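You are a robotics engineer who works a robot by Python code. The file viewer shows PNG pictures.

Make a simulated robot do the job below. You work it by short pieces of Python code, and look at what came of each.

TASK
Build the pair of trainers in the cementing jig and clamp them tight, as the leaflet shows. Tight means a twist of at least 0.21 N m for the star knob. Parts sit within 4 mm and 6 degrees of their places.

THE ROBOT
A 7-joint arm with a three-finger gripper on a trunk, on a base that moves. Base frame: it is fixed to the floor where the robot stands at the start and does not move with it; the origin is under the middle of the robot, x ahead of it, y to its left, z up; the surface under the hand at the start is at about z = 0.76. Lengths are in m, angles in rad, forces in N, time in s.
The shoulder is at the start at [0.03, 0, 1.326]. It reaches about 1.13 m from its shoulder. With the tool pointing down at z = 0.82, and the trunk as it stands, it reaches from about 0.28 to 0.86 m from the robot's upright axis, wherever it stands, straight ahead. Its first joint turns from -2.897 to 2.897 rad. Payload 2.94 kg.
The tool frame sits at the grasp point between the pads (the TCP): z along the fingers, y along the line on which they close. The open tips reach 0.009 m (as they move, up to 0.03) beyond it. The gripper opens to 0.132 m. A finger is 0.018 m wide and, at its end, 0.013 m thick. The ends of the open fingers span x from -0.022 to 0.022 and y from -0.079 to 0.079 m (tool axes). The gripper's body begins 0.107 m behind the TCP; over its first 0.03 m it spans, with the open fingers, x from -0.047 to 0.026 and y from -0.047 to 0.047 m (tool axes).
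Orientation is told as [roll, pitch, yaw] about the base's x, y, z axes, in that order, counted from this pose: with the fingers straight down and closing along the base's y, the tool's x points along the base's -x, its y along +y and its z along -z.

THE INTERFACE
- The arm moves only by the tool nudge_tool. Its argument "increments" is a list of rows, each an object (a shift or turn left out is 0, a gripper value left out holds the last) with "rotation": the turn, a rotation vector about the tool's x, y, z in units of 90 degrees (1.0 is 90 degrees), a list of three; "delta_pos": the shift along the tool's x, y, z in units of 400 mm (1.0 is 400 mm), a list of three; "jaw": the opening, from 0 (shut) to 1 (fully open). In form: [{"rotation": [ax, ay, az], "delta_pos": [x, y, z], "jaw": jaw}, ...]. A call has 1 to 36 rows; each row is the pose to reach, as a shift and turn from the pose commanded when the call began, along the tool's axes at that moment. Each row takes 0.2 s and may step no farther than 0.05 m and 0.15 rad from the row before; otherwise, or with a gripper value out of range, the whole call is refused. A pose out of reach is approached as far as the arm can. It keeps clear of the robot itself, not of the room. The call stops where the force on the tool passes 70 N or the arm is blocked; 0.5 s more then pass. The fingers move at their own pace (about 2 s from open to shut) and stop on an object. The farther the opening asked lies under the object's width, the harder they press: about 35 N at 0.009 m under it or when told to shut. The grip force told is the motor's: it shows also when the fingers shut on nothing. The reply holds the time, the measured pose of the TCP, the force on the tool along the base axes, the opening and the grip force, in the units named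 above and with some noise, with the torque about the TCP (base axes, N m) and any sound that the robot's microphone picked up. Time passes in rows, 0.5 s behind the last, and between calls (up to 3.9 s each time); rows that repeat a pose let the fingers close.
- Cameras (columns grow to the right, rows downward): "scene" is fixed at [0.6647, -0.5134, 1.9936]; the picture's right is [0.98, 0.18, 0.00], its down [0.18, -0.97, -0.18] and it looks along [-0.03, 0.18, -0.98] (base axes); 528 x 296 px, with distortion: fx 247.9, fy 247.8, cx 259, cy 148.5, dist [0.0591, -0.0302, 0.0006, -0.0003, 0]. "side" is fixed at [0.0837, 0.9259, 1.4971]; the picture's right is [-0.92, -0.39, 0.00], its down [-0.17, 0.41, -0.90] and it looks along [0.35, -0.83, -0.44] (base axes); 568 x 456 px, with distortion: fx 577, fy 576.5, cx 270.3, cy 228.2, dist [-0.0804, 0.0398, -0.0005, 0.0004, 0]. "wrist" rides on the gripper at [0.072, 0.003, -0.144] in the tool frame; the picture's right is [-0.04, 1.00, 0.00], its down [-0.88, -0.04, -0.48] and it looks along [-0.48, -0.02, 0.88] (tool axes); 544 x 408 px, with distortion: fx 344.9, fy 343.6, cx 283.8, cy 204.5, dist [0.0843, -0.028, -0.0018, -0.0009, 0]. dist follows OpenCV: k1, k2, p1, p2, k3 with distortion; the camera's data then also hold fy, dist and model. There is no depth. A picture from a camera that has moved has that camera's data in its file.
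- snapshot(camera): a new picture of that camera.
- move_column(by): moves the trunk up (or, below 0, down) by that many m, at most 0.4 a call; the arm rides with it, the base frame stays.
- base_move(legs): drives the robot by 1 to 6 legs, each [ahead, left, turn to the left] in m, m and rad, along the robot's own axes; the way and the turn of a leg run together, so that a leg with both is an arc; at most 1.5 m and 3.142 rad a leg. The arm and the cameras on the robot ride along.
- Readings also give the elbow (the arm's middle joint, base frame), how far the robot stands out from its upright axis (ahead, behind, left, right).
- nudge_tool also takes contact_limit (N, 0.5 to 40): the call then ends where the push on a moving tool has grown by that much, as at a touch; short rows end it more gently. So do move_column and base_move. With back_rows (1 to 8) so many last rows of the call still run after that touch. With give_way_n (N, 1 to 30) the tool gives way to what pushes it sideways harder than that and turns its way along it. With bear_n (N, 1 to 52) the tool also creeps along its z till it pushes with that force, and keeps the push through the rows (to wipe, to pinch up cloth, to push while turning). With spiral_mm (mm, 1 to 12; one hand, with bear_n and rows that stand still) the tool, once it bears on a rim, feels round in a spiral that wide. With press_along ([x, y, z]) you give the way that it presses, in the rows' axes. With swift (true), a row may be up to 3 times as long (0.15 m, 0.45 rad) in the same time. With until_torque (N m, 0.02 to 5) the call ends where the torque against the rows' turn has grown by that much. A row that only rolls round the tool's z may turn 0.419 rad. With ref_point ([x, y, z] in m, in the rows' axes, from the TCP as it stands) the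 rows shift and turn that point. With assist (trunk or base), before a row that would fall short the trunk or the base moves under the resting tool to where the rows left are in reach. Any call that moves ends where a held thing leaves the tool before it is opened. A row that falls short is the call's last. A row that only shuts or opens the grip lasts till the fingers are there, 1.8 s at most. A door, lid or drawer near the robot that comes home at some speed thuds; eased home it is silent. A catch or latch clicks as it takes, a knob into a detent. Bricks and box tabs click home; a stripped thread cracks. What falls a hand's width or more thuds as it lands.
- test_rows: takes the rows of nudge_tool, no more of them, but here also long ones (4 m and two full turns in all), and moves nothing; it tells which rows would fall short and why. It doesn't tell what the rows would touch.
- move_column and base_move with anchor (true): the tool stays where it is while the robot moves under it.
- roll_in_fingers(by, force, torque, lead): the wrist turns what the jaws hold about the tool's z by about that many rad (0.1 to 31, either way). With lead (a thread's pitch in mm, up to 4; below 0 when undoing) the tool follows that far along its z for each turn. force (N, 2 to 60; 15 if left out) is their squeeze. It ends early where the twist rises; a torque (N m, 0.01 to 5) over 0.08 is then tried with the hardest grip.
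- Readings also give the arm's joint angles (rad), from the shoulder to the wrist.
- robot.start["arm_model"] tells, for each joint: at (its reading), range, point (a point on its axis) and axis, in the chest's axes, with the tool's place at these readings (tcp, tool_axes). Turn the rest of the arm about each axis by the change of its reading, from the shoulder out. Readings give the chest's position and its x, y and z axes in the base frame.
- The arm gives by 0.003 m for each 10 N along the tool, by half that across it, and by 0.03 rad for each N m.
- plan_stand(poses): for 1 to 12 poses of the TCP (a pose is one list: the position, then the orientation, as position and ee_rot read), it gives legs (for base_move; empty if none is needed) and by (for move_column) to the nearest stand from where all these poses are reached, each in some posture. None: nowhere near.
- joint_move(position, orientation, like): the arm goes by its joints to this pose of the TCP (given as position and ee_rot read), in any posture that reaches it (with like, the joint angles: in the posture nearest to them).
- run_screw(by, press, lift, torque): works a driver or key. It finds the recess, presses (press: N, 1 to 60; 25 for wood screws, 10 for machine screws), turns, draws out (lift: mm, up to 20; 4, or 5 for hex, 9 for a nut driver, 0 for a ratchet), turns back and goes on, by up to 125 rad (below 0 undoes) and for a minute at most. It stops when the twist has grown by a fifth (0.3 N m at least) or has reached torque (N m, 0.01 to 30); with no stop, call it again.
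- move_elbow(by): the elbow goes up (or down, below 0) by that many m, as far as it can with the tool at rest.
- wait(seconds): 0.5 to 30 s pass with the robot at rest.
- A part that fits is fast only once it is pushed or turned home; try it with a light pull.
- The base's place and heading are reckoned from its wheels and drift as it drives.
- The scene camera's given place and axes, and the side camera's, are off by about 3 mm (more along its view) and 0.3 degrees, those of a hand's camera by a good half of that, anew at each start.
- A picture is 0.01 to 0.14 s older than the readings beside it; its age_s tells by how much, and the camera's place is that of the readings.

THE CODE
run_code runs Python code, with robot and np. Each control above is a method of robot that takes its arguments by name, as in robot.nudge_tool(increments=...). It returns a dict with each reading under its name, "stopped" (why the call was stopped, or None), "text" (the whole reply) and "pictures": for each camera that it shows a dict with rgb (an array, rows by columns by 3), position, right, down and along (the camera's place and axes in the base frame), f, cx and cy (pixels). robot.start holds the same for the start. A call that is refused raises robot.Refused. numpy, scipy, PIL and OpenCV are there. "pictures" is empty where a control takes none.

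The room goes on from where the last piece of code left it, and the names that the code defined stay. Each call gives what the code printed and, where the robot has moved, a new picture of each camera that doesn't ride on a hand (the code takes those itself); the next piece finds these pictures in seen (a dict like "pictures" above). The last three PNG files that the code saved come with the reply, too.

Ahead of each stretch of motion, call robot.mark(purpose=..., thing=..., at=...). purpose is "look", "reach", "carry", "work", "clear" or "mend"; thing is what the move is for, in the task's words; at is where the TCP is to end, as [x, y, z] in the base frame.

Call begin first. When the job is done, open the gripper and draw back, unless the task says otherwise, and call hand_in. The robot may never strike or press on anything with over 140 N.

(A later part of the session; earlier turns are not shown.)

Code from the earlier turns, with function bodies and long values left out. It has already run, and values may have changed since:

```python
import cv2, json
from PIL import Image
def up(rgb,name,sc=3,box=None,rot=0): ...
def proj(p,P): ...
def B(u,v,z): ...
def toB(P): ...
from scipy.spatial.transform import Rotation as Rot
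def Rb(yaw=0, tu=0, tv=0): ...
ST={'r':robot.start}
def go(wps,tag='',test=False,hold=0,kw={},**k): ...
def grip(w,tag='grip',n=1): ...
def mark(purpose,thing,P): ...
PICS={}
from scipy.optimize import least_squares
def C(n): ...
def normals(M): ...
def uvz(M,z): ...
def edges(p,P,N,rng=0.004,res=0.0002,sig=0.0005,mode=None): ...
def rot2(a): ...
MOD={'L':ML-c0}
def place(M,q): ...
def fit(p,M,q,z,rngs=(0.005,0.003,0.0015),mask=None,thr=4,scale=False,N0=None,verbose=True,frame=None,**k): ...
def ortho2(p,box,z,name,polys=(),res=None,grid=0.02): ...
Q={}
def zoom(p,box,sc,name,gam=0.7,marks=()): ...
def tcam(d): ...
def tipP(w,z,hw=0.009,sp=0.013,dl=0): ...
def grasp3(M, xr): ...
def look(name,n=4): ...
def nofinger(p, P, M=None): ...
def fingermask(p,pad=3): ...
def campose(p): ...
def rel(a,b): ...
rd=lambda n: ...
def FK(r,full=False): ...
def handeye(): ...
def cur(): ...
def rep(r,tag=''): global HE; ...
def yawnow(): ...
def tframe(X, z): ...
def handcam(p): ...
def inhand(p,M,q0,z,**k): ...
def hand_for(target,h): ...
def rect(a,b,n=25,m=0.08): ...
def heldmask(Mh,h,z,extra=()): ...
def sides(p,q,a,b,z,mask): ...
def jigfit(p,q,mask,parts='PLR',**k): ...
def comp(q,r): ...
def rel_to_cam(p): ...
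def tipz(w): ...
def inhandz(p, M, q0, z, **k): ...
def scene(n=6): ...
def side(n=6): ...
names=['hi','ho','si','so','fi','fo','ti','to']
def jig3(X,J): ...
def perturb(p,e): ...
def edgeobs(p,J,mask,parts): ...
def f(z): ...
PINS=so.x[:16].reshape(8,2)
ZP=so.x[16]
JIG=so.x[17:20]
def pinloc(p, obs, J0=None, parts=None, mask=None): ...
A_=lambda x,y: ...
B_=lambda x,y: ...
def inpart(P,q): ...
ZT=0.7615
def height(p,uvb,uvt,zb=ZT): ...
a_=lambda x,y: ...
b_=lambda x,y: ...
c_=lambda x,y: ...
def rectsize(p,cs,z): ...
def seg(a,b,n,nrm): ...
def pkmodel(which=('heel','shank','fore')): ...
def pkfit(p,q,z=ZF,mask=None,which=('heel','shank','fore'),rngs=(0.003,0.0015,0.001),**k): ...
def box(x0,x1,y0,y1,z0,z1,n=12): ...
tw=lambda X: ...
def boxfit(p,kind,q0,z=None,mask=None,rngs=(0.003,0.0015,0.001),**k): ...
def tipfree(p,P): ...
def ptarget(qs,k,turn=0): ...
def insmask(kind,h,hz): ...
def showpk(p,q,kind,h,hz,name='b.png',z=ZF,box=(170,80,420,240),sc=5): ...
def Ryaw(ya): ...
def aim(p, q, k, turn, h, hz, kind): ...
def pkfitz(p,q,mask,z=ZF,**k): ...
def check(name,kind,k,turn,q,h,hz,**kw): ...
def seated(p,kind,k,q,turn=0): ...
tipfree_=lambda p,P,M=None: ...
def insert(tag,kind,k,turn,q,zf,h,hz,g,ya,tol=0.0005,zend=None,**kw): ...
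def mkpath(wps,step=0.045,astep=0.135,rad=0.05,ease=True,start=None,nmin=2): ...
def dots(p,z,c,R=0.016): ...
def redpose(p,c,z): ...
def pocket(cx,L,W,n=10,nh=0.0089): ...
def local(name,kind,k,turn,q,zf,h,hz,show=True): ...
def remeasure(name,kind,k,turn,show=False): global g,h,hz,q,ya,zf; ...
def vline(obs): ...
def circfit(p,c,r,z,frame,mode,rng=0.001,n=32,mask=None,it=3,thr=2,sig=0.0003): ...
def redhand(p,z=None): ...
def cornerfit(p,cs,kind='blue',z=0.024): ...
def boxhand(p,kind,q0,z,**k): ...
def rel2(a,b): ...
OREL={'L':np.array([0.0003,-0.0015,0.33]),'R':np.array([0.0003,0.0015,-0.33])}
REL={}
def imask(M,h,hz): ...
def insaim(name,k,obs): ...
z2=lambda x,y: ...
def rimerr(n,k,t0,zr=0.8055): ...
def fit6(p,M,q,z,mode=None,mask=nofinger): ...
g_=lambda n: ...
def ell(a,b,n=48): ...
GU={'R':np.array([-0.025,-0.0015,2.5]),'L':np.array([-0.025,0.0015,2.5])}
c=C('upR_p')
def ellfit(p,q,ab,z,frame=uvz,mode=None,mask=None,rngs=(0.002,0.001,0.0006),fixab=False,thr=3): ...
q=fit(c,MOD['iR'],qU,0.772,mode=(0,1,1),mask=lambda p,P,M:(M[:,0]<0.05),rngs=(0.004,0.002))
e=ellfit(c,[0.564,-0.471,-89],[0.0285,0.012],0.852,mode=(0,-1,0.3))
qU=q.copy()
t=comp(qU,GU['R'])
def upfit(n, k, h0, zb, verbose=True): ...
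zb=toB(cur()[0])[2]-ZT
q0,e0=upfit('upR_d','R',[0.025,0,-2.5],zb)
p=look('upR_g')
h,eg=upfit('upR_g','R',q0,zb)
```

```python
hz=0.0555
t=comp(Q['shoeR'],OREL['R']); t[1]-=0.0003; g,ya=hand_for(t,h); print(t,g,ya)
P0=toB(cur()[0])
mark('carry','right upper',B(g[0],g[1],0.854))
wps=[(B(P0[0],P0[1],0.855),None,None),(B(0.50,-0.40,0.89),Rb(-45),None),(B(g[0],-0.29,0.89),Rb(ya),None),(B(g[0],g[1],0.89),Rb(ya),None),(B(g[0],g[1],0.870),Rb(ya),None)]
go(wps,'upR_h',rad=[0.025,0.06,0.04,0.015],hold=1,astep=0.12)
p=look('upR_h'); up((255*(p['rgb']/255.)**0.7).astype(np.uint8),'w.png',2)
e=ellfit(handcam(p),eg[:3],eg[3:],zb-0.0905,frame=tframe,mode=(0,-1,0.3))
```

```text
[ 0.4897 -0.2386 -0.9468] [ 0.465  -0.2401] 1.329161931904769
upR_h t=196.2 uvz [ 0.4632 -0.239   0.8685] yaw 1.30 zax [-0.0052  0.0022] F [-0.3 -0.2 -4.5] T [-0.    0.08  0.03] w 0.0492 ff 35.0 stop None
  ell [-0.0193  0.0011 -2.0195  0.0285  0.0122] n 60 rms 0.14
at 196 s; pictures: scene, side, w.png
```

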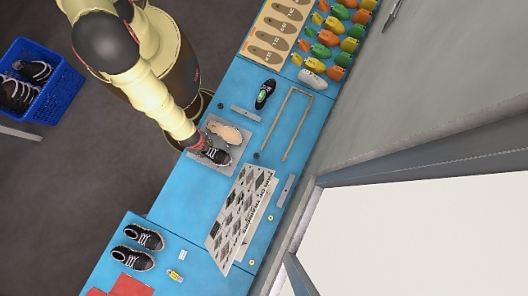

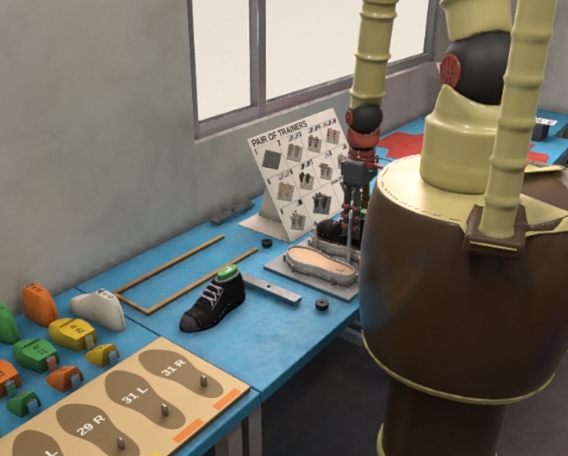

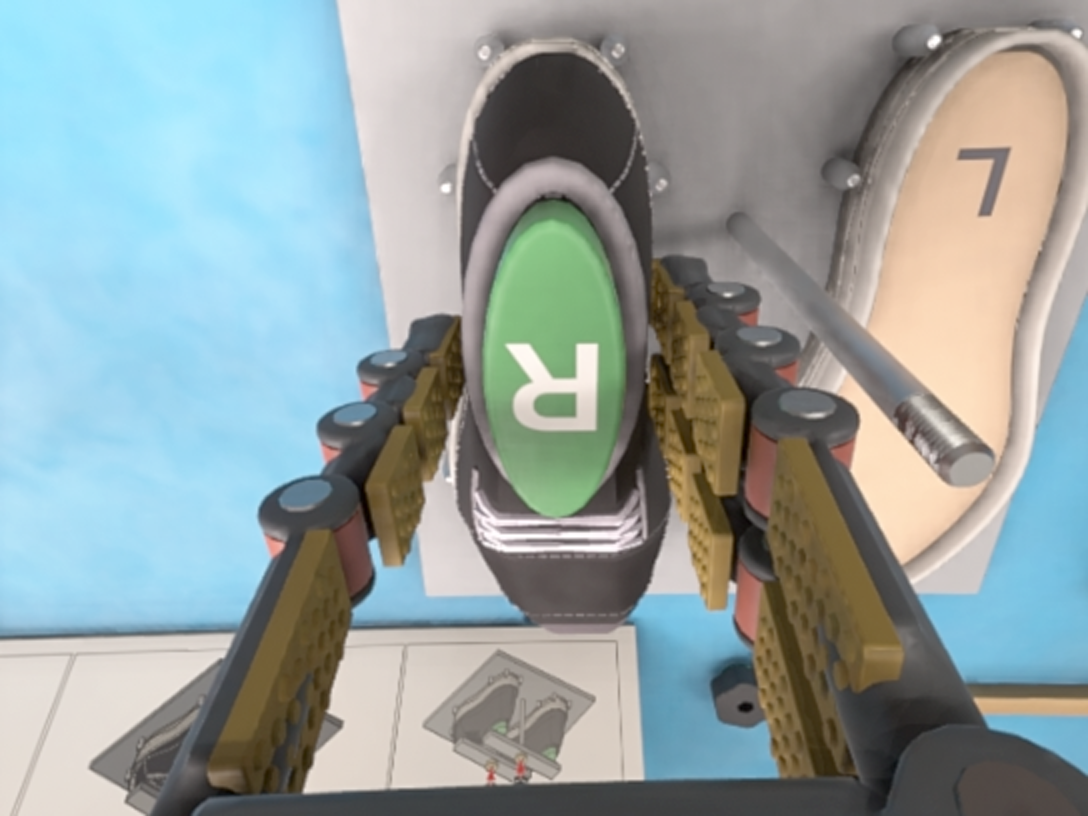

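```python
def pincrops(n,keys,J=None,r=9,sc=12,file='z.png'):
    pc=C(n); J=JIG if J is None else J; ims=[]; out={}
    for k_ in keys:
        x,y=PINS[names.index(k_[1:])]; uv=proj(pc,jig3([x,y*(1 if k_[0]=='L' else -1),ZP],J)); x0=int(np.clip(round(uv[0])-r,0,544-2*r)); y0=int(np.clip(round(uv[1])-r,0,408-2*r))
        im=cv2.resize(PICS[n]['rgb'][y0:y0+2*r,x0:x0+2*r],None,fx=sc,fy=sc,interpolation=cv2.INTER_CUBIC)
        cv2.drawMarker(im,(int((uv[0]-x0+0.5)*sc),int((uv[1]-y0+0.5)*sc)),(255,0,0),cv2.MARKER_CROSS,12,1); cv2.putText(im,k_,(2,14),0,0.5,(255,0,0),1)
        ims.append(im); out[k_]=(x0,y0,len(ims)-1)
    Image.fromarray(np.hstack(ims)).save(file); ST['pc']=(out,r,sc); return out
def pinobs(d):
    out,r,sc=ST['pc']; return {k_:z2(out[k_][0]+(X-out[k_][2]*2*r*sc)/sc-0.5,out[k_][1]+Y/sc-0.5) for k_,(X,Y) in d.items()}
pincrops('upR_h',['Rho','Rhi','Rso','Rsi','Lhi','Lsi','Rfo'])
```

```text
at 196 s; pictures: z.png
```

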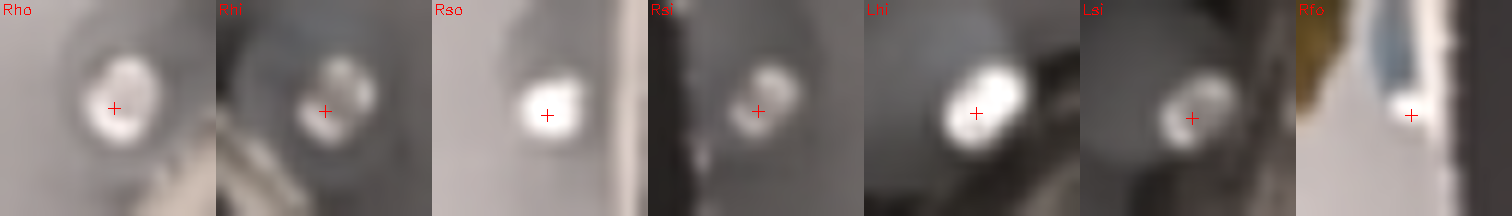

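```python
obs=pinobs({'Rho':(122,101),'Rhi':(337,101),'Rso':(553,108),'Rsi':(765,101),'Lhi':(985,107),'Lsi':(1198,111)})
def upmask(h,hz):
    m1=heldmask(MOD['iR']*1.15,h,hz-0.015)
    return m1
def upaim(name,k,obs):
    J3=pinloc(C(name),obs,parts='P',mask=upmask(h,hz)); t=comp(J3,REL[k]); g,ya=hand_for(t,h)
    print('  by pins err mm',((g-toB(cur()[0])[:2])*1000).round(2),'yaw %.2f'%(ya-yawnow()))
    return t,g,ya
tp,gp,yp=upaim('upR_h','R',obs)
# where the rim lay relative to the pins when it was last seen whole
p=C('insR_o'); obs2={'Rho':z2(238.3,17.8),'Rhi':z2(317.3,18.6),'Rso':z2(214.9,97.3),'Rsi':z2(340.6,97.8),'Rfo':z2(214.7,261.3),'Rfi':z2(346.2,261)}
J3=pinloc(p,obs2,parts='P',mask=heldmask(None,h,hz)); tr=fit(p,MOD['R']-normals(MOD['R'])*0.0002,t,0.8065,mode=(-1,-1,-1),rngs=(0.002,0.001),mask=nofinger); print(rel2(J3,tr),REL['R'])
ti=fit(p,MOD['iR'],t,0.799,mode=(-1,0,1),rngs=(0.002,0.001),mask=nofinger); print(rel2(J3,ti))
```

```text
jig [ 0.4921 -0.1778 -0.5519] dz,tilt [ 0.0001  0.0013 -0.001 ] maxres 1.0
  by pins err mm [ 1.86 -1.28] yaw 0.00
  jig [ 0.493  -0.1768 -0.6291] dz,tilt [-0.0012  0.0018 -0.0009] maxres 1.2
  fit [ 0.4909 -0.2383 -1.1952] n 84 inl 84 rms 0.25
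[-0.0014 -0.0615 -0.5661] [-0.0017 -0.0611 -0.4189]
  fit [ 0.4912 -0.237  -0.9348] n 120 inl 120 rms 0.12
[-0.0011 -0.0603 -0.3057]
at 196 s; pictures: none, as the robot has not moved
```

```python
P0=toB(cur()[0]); a=P0[:2]+[0.0021,-0.0015]; R_=Rb(1.2)
go([(B(a[0],a[1],0.8655),R_,None),(B(a[0],a[1],0.850),R_,None)],'upR_i',step=0.004,ease=False,rad=0.001,kw=dict(contact_limit=5))
p=look('upR_i'); up((255*(p['rgb']/255.)**0.7).astype(np.uint8),'w.png',2)
e=ellfit(handcam(p),eg[:3],eg[3:],zb-0.0905,frame=tframe,mode=(0,-1,0.3))
```

```text
upR_i t=197.8 uvz [ 0.4653 -0.2416  0.8555] yaw 1.30 zax [ 0.0064 -0.0027] F [-0.3  0.5 -4. ] T [0.06 0.02 0.06] w 0.0492 ff 34.4 stop stopped in row 5: the force on the tool changed by as much as was asked; the commanded pose now lies on the row's line, as far along as the tool got
    ["stopped in row 5: the force on the tool changed by as much as was asked; the commanded pose now lies on the row's line, as far along as the tool got"]
  ell [-0.0185  0.0008 -2.0591  0.0284  0.0122] n 62 rms 0.17
at 198 s; pictures: scene, side, w.png
```

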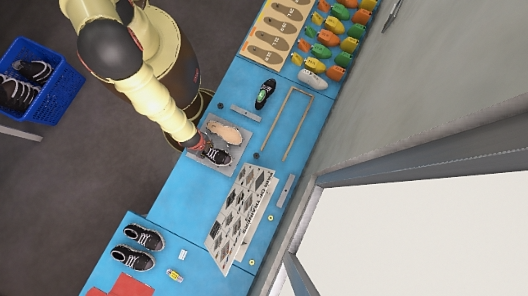

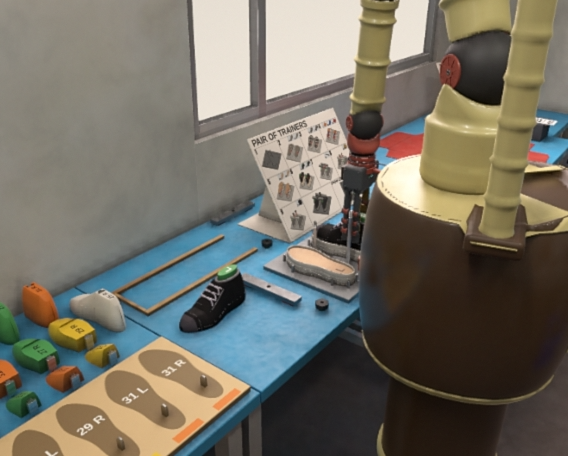

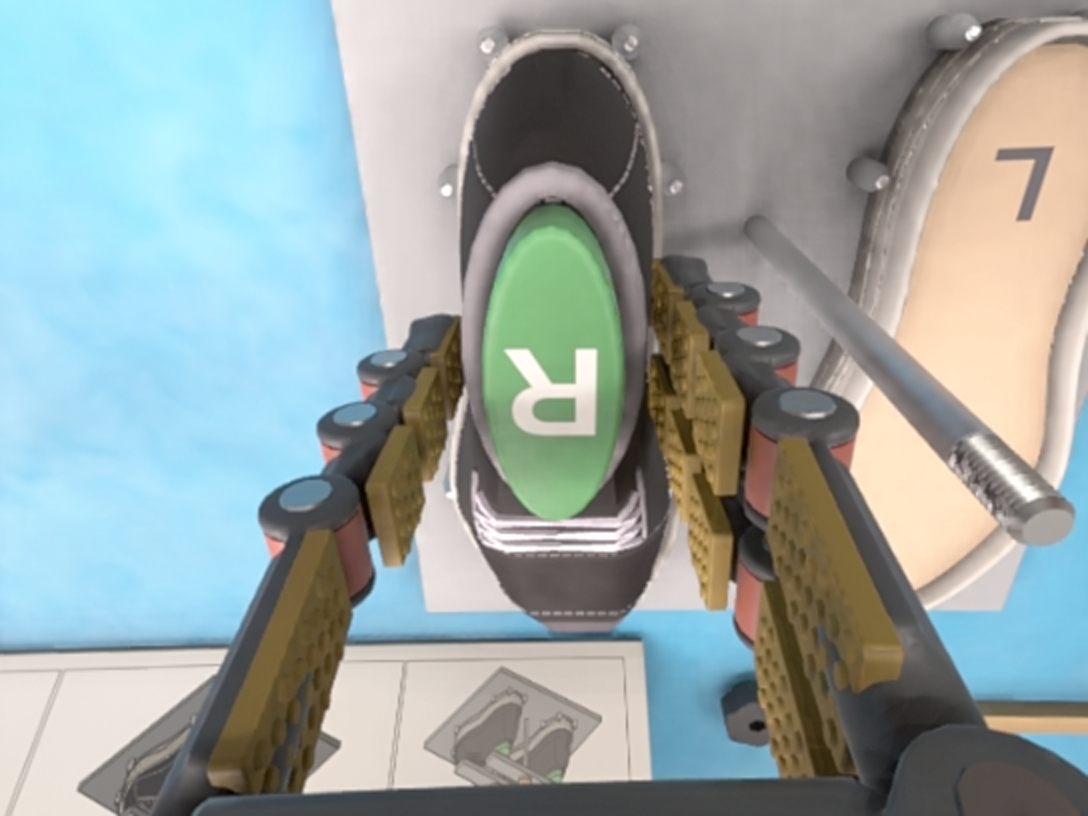

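```python
P0=toB(cur()[0])
mark('work','right upper',B(P0[0],P0[1],0.852))
go([(B(P0[0],P0[1],P0[2]-0.007),None,None)],'upR_i2',step=0.0015,ease=False,kw=dict(contact_limit=12))
p=look('upR_i2'); up((255*(p['rgb']/255.)**0.7).astype(np.uint8),'w.png',2)
e=ellfit(handcam(p),eg[:3],eg[3:],zb-0.0905,frame=tframe,mode=(0,-1,0.3))
e=ellfit(C('upR_i2'),[0.4465,-0.239,-0.9],eg[3:],0.8885,mode=(0,-1,0.3))
```

```text
upR_i2 t=199.3 uvz [ 0.4657 -0.242   0.8554] yaw 1.28 zax [ 0.0072 -0.0033] F [ 0.5 -0.7 -3.4] T [ 0.   -0.01 -0.04] w 0.0492 ff 34.6 stop stopped in row 5: the force on the tool changed by as much as was asked; the commanded pose now lies on the row's line, as far along as the tool got
    ["stopped in row 5: the force on the tool changed by as much as was asked; the commanded pose now lies on the row's line, as far along as the tool got"]
  ell [-0.0184  0.0008 -2.0748  0.0284  0.0122] n 62 rms 0.17
  ell [ 0.4468 -0.2406 -0.7073  0.0299  0.0117] n 49 rms 0.19
at 199 s; pictures: scene, side, w.png
```

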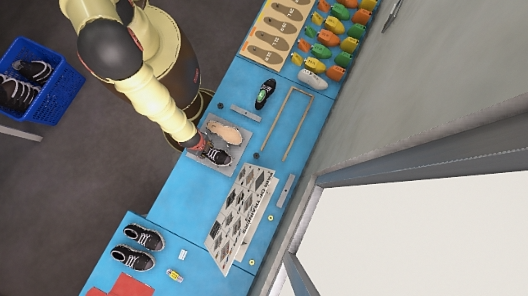

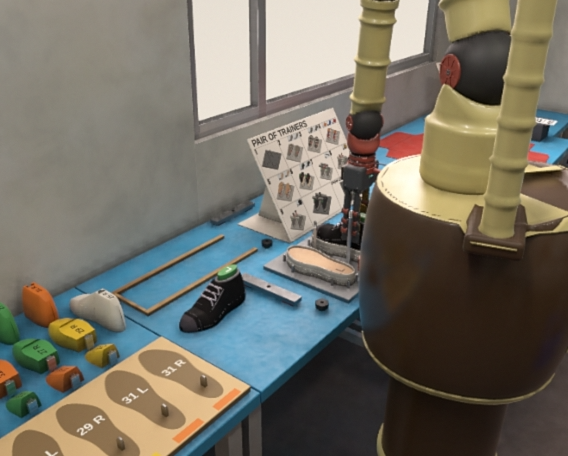

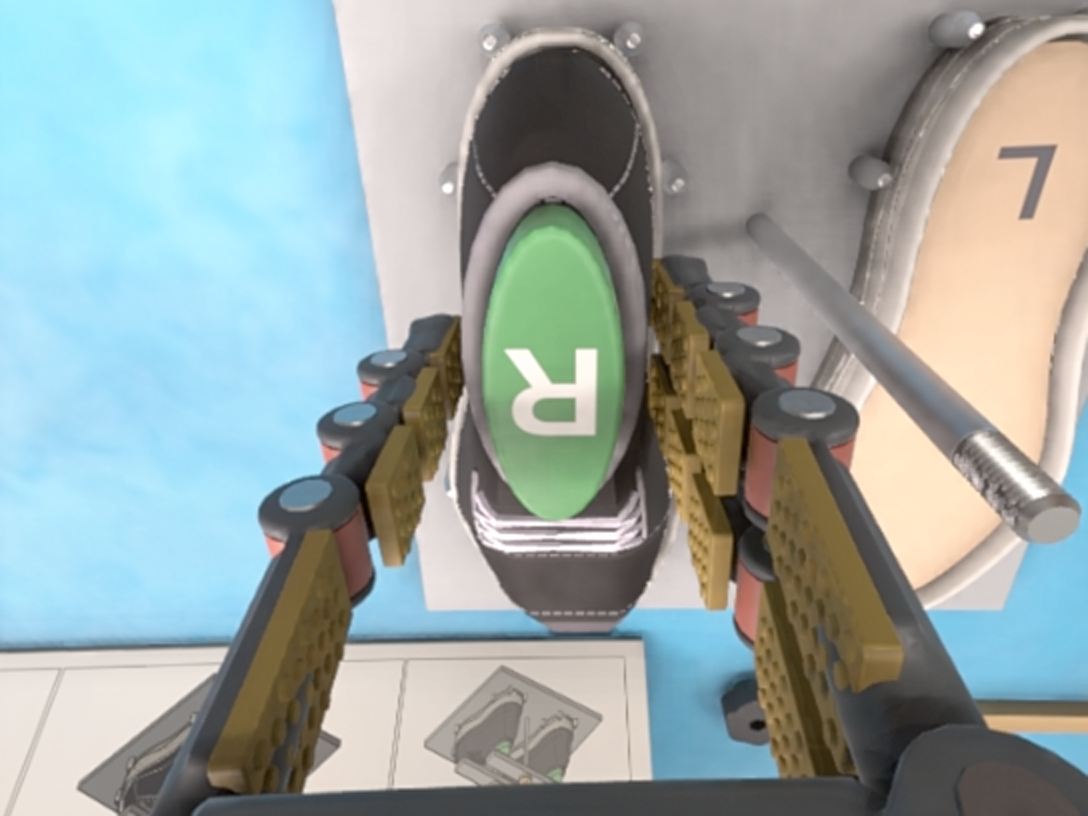

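```python
mark('clear','right upper',B(P0[0],P0[1],0.93))
grip(0.057,'upR_o')
p=look('upR_o'); up((255*(p['rgb']/255.)**0.7).astype(np.uint8),'w.png',2)
e=ellfit(handcam(p),eg[:3],eg[3:],zb-0.0905,frame=tframe,mode=(0,-1,0.3))
zoom(p,(205,0,355,330),3.5,'z.png',gam=0.6)
```

```text
upR_o t=200.2 uvz [ 0.4648 -0.2413  0.8556] yaw 1.25 zax [ 0.0066 -0.0032] F [0.3 0.1 0. ] T [-0.01 -0.01 -0.01] w 0.0573 ff 0.0 stop None
    ['mean force: [-0.36, -0.24, -0.88]']
  ell [-0.0193  0.0004 -2.1033  0.0286  0.0123] n 60 rms 0.15
at 200 s; pictures: scene, side, w.png, z.png
```

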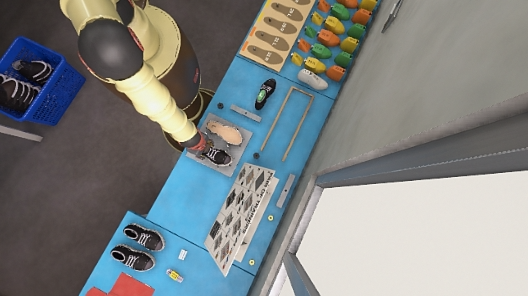

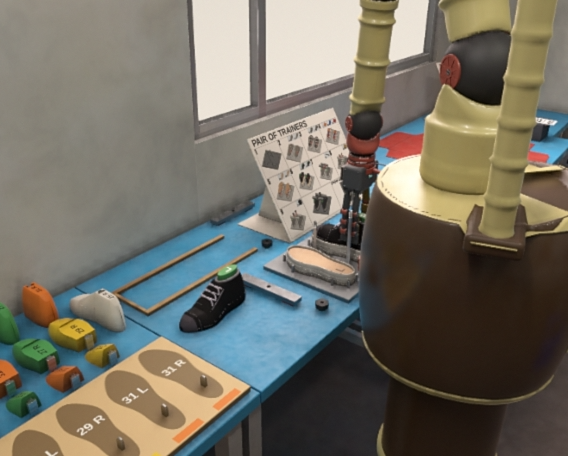

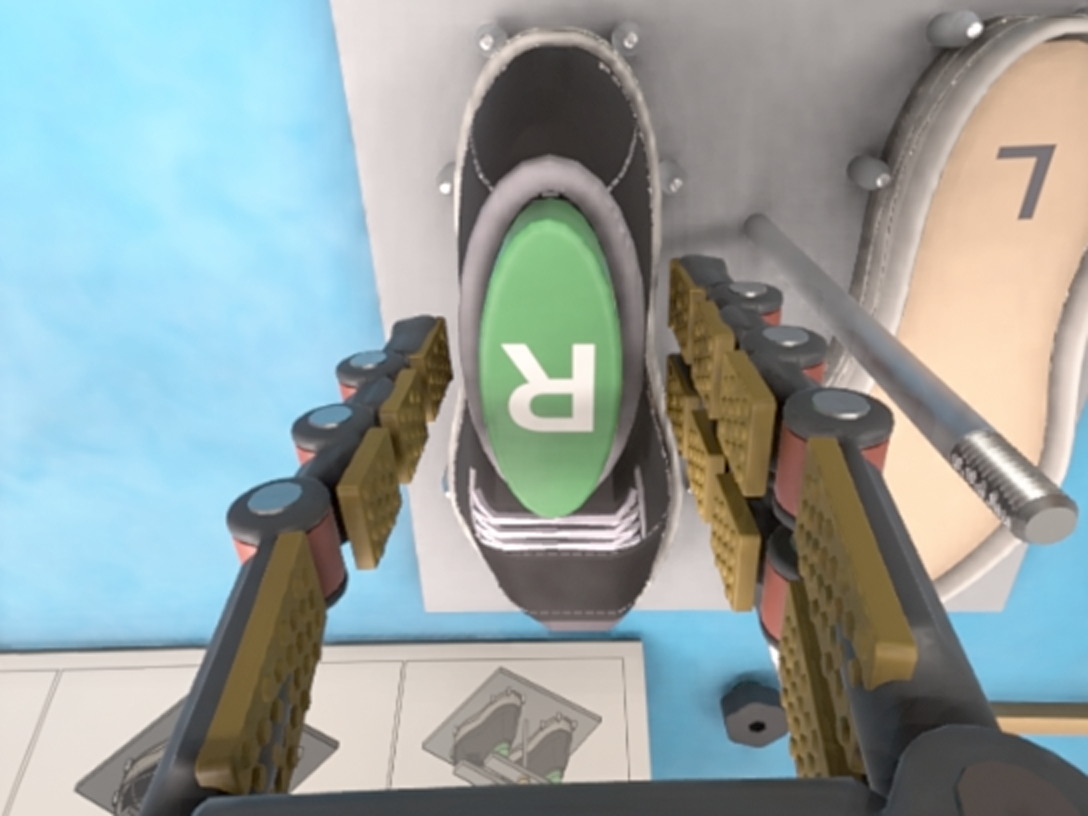

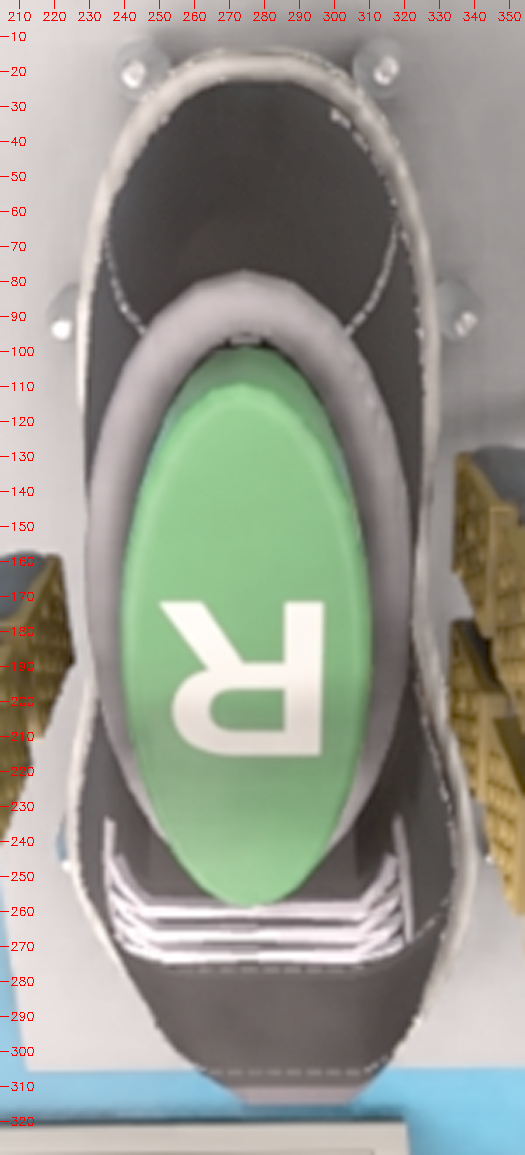

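```python
for n in ['midL_p','midL_g']:
    q=fit(C(n),MOD['iL'],[0.585,0.155,88],0.764,mode=(0,1,1),mask=lambda p,P,M:(M[:,1]>0)&(M[:,0]<0.03)&nofinger(p,P),rngs=(0.008,0.004,0.002))
qU=np.r_[q[0],0.155,q[2]]
t=comp(qU,GU['L']); print(t)
P0=toB(cur()[0])
wps=[(B(P0[0],P0[1],0.975),None,0.057),(B(0.52,-0.08,0.985),Rb(35),0.06),(B(t[0],t[1],0.96),Rb(t[2]),0.066),(B(t[0],t[1],0.895),Rb(t[2]),0.066)]
go(wps,test=True,rad=[0.035,0.1,0.04])
if abs(q[0]-0.585)<0.006 and abs(q[2]-88)<5:
    mark('reach','left upper',B(t[0],t[1],0.815))
    go(wps,'upL_p',rad=[0.035,0.1,0.04])
    p=look('upL_p'); up((255*(p['rgb']/255.)**0.6).astype(np.uint8),'w.png',2)
    q=fit(C('upL_p'),MOD['iL'],qU,0.774,mode=(0,1,1),mask=lambda p,P,M:(M[:,0]<0.05),rngs=(0.008,0.004,0.002))
```

```text
fit [ 0.5853  0.1572 89.7252] n 27 inl 27 rms 0.10
  fit [ 0.5844  0.1556 89.7509] n 29 inl 29 rms 0.08
[ 0.5828  0.13   92.2509]
21 every row is in reach
upL_p t=205.6 uvz [0.5833 0.1286 0.8942] yaw 92.32 zax [ 0.0007 -0.0024] F [-0.1  1.1 -1.4] T [-0.01  0.01 -0.01] w 0.0651 ff 0.0 stop None
  fit [ 0.5856  0.156  89.4899] n 87 inl 68 rms 0.33
at 206 s; pictures: scene, side, w.png
```

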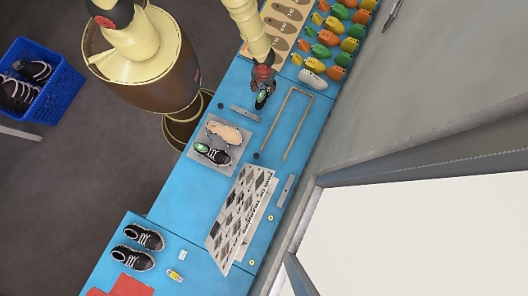

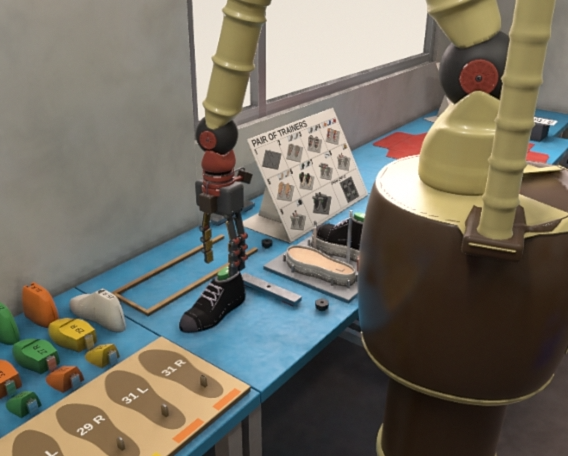

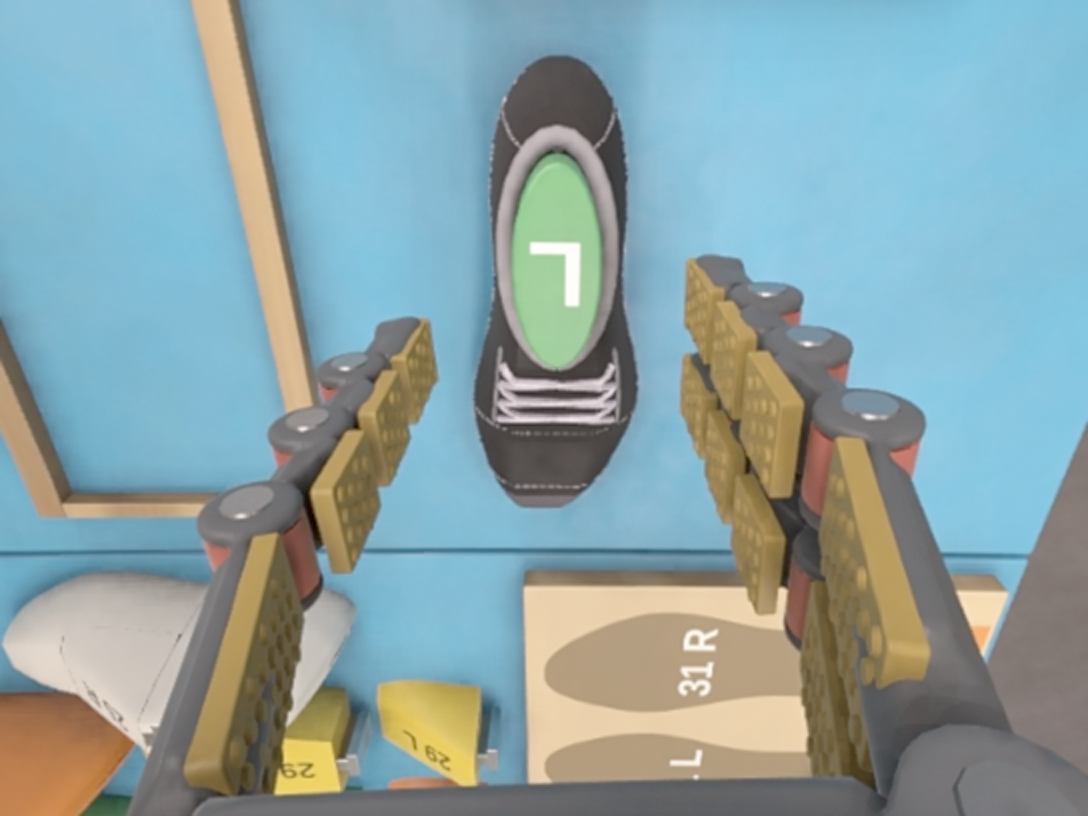

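```python
qU=q.copy(); t=comp(qU,GU['L']); print(t)
go([(B(t[0],t[1],0.816),Rb(t[2]),0.060)],'upL_d',step=0.03)
look('upL_d'); zb=toB(cur()[0])[2]-ZT
q0,e0=upfit('upL_d','L',[0.025,-0.0025,-2.5],zb)
if abs(q0[1]+0.0025)<0.004:
    grip(0.038,'upL_g')
    p=look('upL_g'); up((255*(p['rgb']/255.)**0.6).astype(np.uint8),'w.png',2)
    h,eg=upfit('upL_g','L',q0,zb)
```

```text
[ 0.5839  0.1311 91.9899]
upL_d t=207.3 uvz [0.5825 0.1323 0.8163] yaw 92.32 zax [-0.0047 -0.0038] F [0.2 0.1 0.6] T [ 0.   -0.01  0.  ] w 0.0608 ff 0.0 stop None
  fit [ 0.025  -0.0039 -2.9205] n 45 inl 45 rms 0.33
  ell [-0.0183  0.0002 -3.0472  0.029   0.0123] n 64 rms 0.14
  top rel [-0.0434  0.0018 -0.1268]
upL_g t=208.3 uvz [0.5829 0.1316 0.8161] yaw 91.90 zax [-0.0055  0.0032] F [ 0.4 -0.5  0.2] T [ 0.04  0.02 -0.01] w 0.0487 ff 34.3 stop None
    ['mean force: [0.32, -0.21, 0.06]']
  fit [ 0.0253 -0.0025 -2.3752] n 32 inl 31 rms 0.43
  ell [-0.0172  0.0014 -2.5933  0.0289  0.0124] n 64 rms 0.14
  top rel [-0.0426  0.0021 -0.2181]
at 208 s; pictures: scene, side, w.png
```

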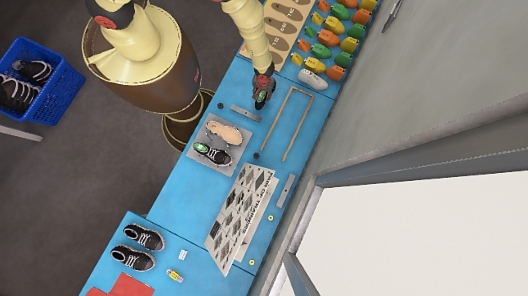

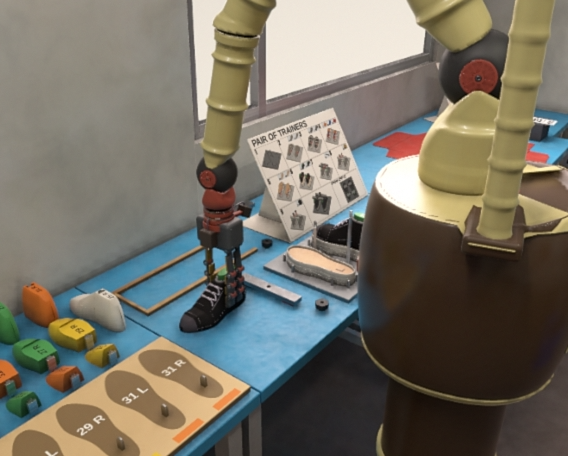

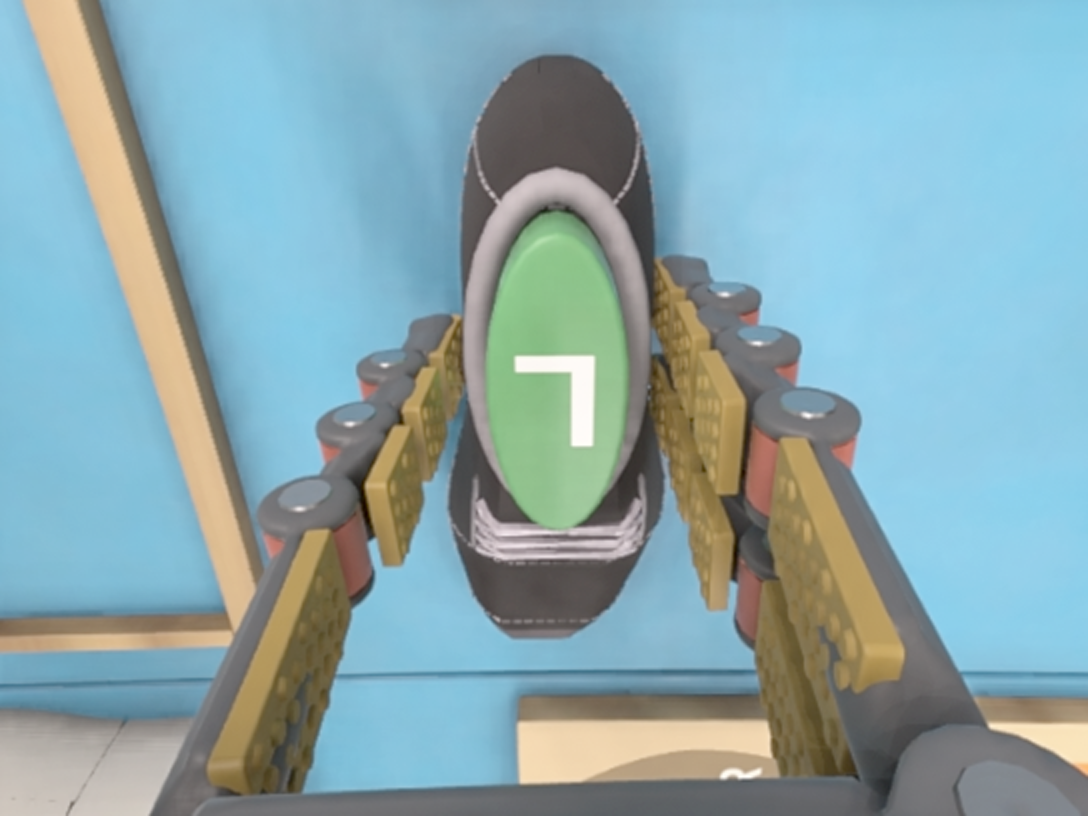

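```python
hz=0.0548; h=np.array([0.0251,-0.0025,-2.45])
t=comp(Q['shoeL'],OREL['L']); g,ya=hand_for(t,h); g=g-[0.0005,0]; print(t,g,ya)
P0=toB(cur()[0])
mark('carry','left upper',B(g[0],g[1],0.854))
Rg=Rb(ya,0,-0.6)
wps=[(B(P0[0],P0[1],0.855),None,None),(B(0.52,0.04,0.89),Rb(46),None),(B(g[0],-0.065,0.89),Rg,None),(B(g[0],g[1],0.89),Rg,None),(B(g[0],g[1],0.870),Rg,None)]
go(wps,'upL_h',rad=[0.025,0.06,0.04,0.015],hold=1,astep=0.12)
p=look('upL_h'); up((255*(p['rgb']/255.)**0.7).astype(np.uint8),'w.png',2)
e=ellfit(handcam(p),eg[:3],eg[3:],zb-0.0905,frame=tframe,mode=(0,-1,0.3))
pincrops('upL_h',['Lho','Lhi','Lso','Lsi','Rhi','Rsi','Lfo'])
```

```text
[ 0.4909 -0.1169 -0.084 ] [ 0.4652 -0.1154] 2.3659682309006516
upL_h t=212.8 uvz [ 0.4664 -0.1173  0.8709] yaw 2.46 zax [ 0.0093 -0.0023] F [-0.  -0.3 -3.9] T [0.01 0.09 0.03] w 0.0487 ff 34.7 stop None
  ell [-0.0169  0.0014 -2.2205  0.0289  0.0124] n 57 rms 0.14
at 213 s; pictures: scene, side, w.png, z.png
```

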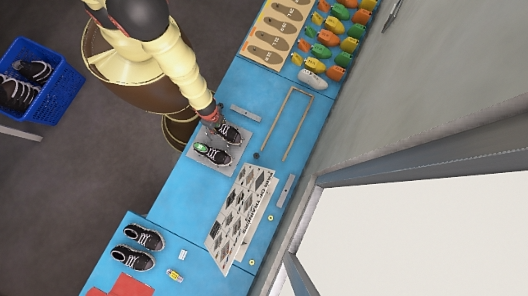

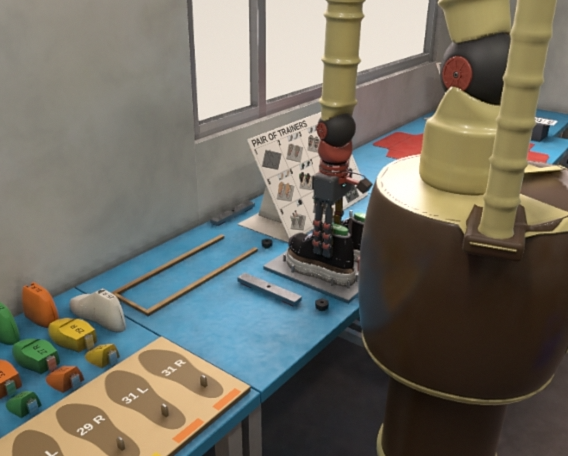

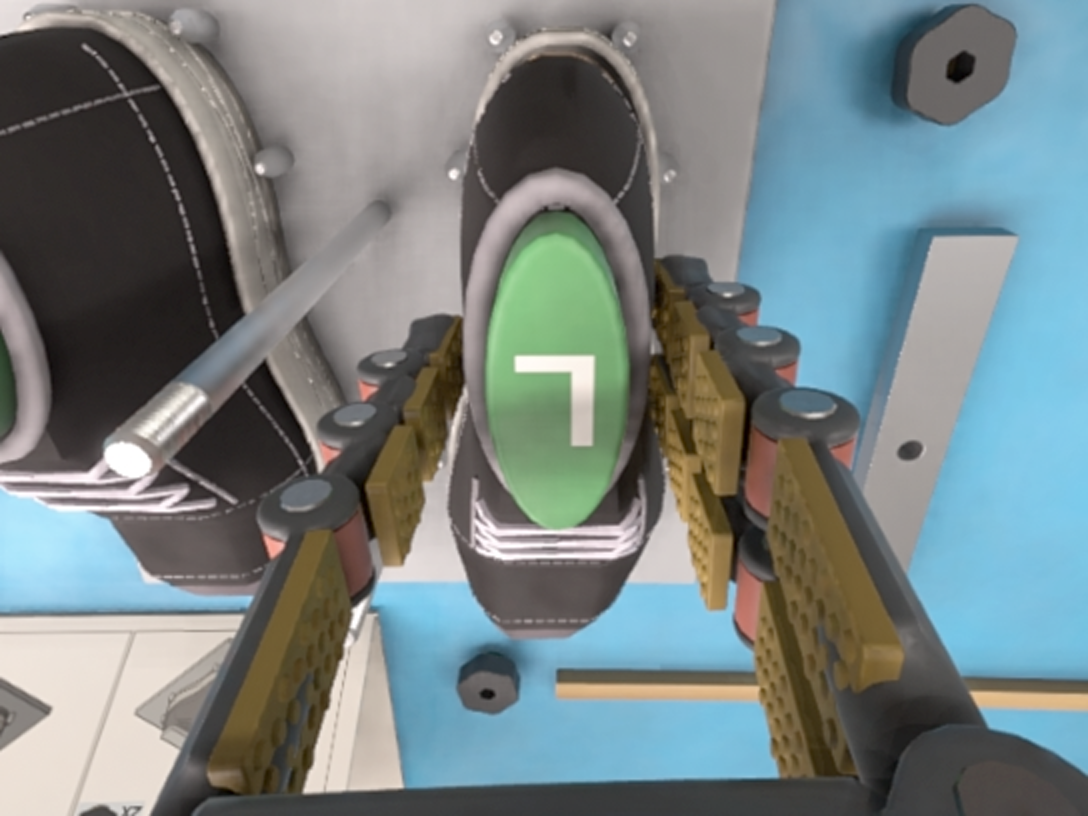

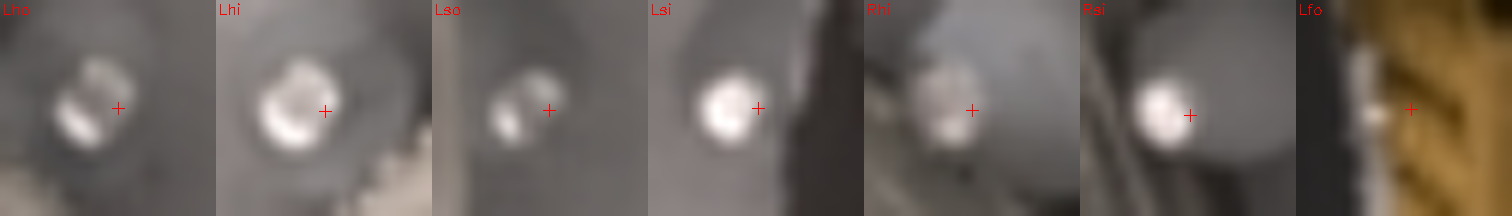

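```python
obs=pinobs({'Lho':(95,103),'Lhi':(299,105),'Lso':(527,106),'Lsi':(732,108),'Rhi':(948,105),'Rsi':(1166,113)})
J4=pinloc(C('upL_h'),obs,parts='P',mask=upmask(h,hz))
p=C('insL_o'); obs2={'Lhi':z2(242,14.4),'Lho':z2(322,15.8),'Lsi':z2(217.2,94.4),'Lso':z2(343.8,96),'Lfo':z2(341.8,260.5)}
J3=pinloc(p,obs2,parts='P',mask=heldmask(None,h,hz)); tr=fit(p,MOD['L']-normals(MOD['L'])*0.0002,t,0.8055,mode=(-1,-1,-1),rngs=(0.002,0.001),mask=nofinger); rl=rel2(J3,tr); print(rl,REL['L'])
tt=comp(J4,(rl*2+REL['L'])/3)
def held(n,h,hz):
    P,R=campose(PICS[n]); X=toB(P+R@tframe(np.array(h[:2]),hz)); return np.r_[X[:2],Rot.from_matrix(R@Rb().T).as_euler('zxy',degrees=True)[0]+h[2]],X[2]
now,zz=held('upL_h',h,hz); err=tt-now; print(now,zz,tt,err)
```

```text
jig [ 0.4922 -0.1797 -0.7917] dz,tilt [ 0.0003 -0.0004 -0.002 ] maxres 2.4
  jig [ 0.4914 -0.1785 -0.4373] dz,tilt [-0.0001  0.0008 -0.0014] maxres 1.2
  fit [ 0.4912 -0.1177 -0.3445] n 81 inl 81 rms 0.22
[-0.0008  0.0608  0.0929] [-0.001   0.0612  0.2915]
[ 0.4921 -0.1189  0.011 ] 0.8163279570264671 [ 0.4922 -0.1188 -0.6326] [ 0.0001  0.0001 -0.6435]
at 213 s; pictures: none, as the robot has not moved
```

```python
c=C('upL_h')
Ja=pinloc(c,obs)
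Jb=pinloc(c,{k_:v for k_,v in obs.items() if k_[0]=='L'},parts='P',mask=upmask(h,hz))
eo=edgeobs(c,J4,upmask(h,hz),'P')
im=cv2.resize((255*(PICS['upL_h']['rgb']/255.)**0.7).astype(np.uint8),None,fx=2.5,fy=2.5,interpolation=cv2.INTER_CUBIC)
for a in eo[2]: cv2.circle(im,(int((a[0]+0.5)*2.5),int((a[1]+0.5)*2.5)),2,(255,0,0),-1)
for a in proj(c,uvz(place(MOD['L'],tt),0.806)): cv2.circle(im,(int((a[0]+0.5)*2.5),int((a[1]+0.5)*2.5)),1,(255,0,255),-1)
for a in proj(c,uvz(place(MOD['R'],comp(J4,REL['R'])),0.806)): cv2.circle(im,(int((a[0]+0.5)*2.5),int((a[1]+0.5)*2.5)),1,(255,0,255),-1)
Image.fromarray(im).save('z.png')
```

```text
  jig [ 0.4922 -0.1792 -0.4214] dz,tilt [-0.     -0.0001  0.0001] maxres 0.6
  jig [ 0.4916 -0.1802 -1.0546] dz,tilt [ 0.0001 -0.0012 -0.0013] maxres 2.1
at 213 s; pictures: z.png
```

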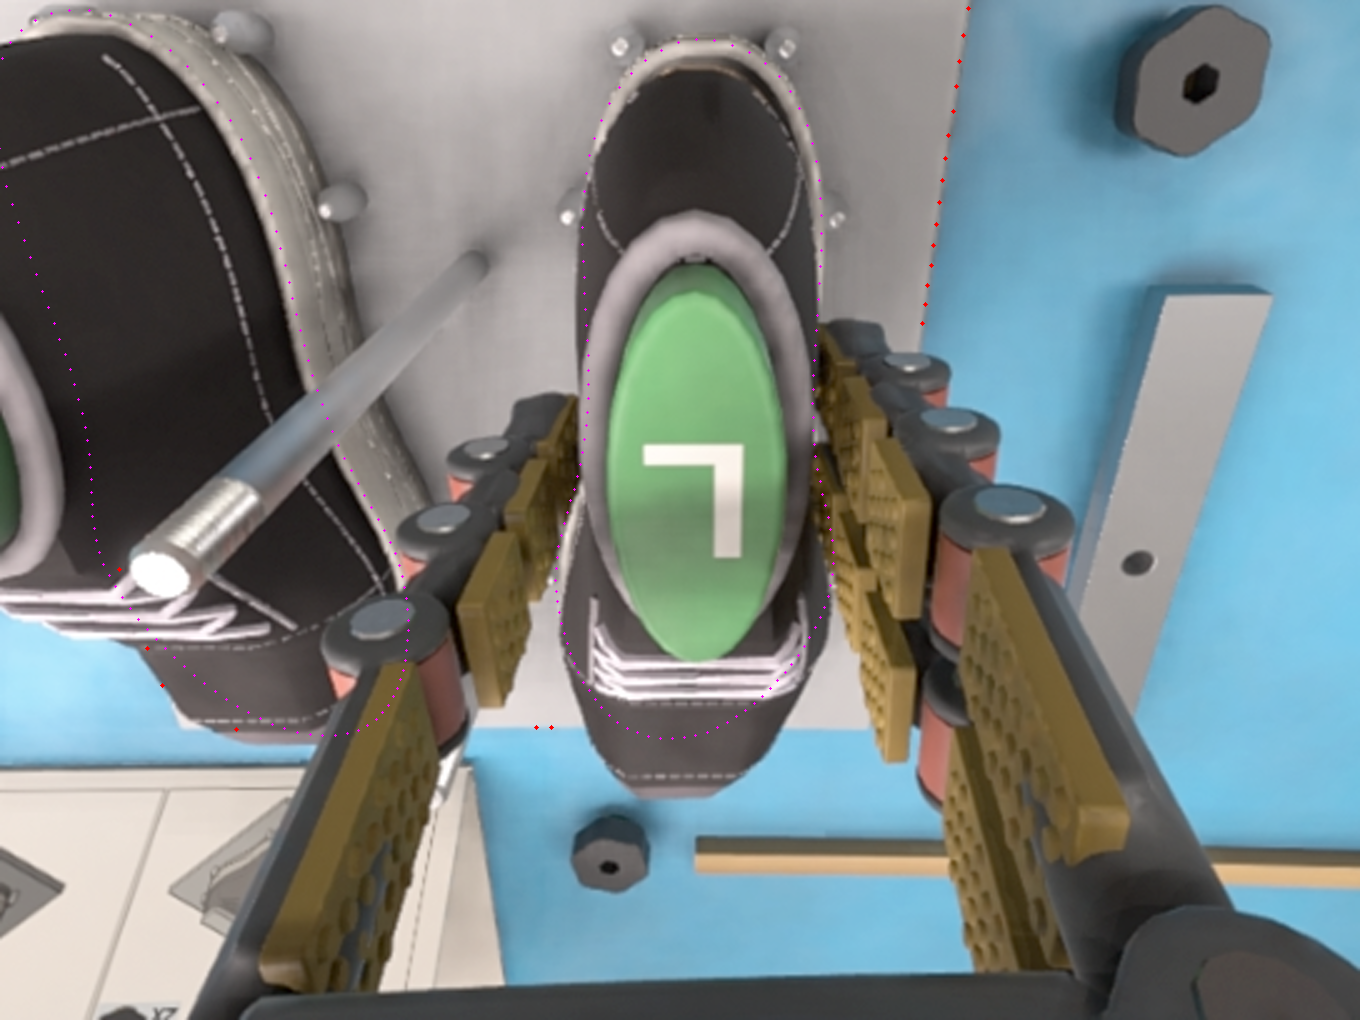

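```python
P0=toB(cur()[0]); a=P0[:2]+[-0.0004,0.0009]; R_=Ryaw(yawnow()-0.3)
go([(B(a[0],a[1],0.866),R_,None),(B(a[0],a[1],0.848),R_,None)],'upL_i',step=0.004,ease=False,rad=0.001,kw=dict(contact_limit=10))
p=look('upL_i'); up((255*(p['rgb']/255.)**0.7).astype(np.uint8),'w.png',2)
e=ellfit(handcam(p),eg[:3],eg[3:],zb-0.0905,frame=tframe,mode=(0,-1,0.3))
```

```text
upL_i t=214.6 uvz [ 0.4669 -0.1156  0.854 ] yaw 2.50 zax [ 0.0052 -0.0004] F [-0.5  0.5 -2.7] T [ 0.02  0.12 -0.01] w 0.0487 ff 35.1 stop stopped in row 6: the force on the tool changed by as much as was asked; the commanded pose now lies on the row's line, as far along as the tool got
    ["stopped in row 6: the force on the tool changed by as much as was asked; the commanded pose now lies on the row's line, as far along as the tool got"]
  ell [-0.0169  0.0014 -2.2617  0.0289  0.0124] n 57 rms 0.14
at 215 s; pictures: scene, side, w.png
```

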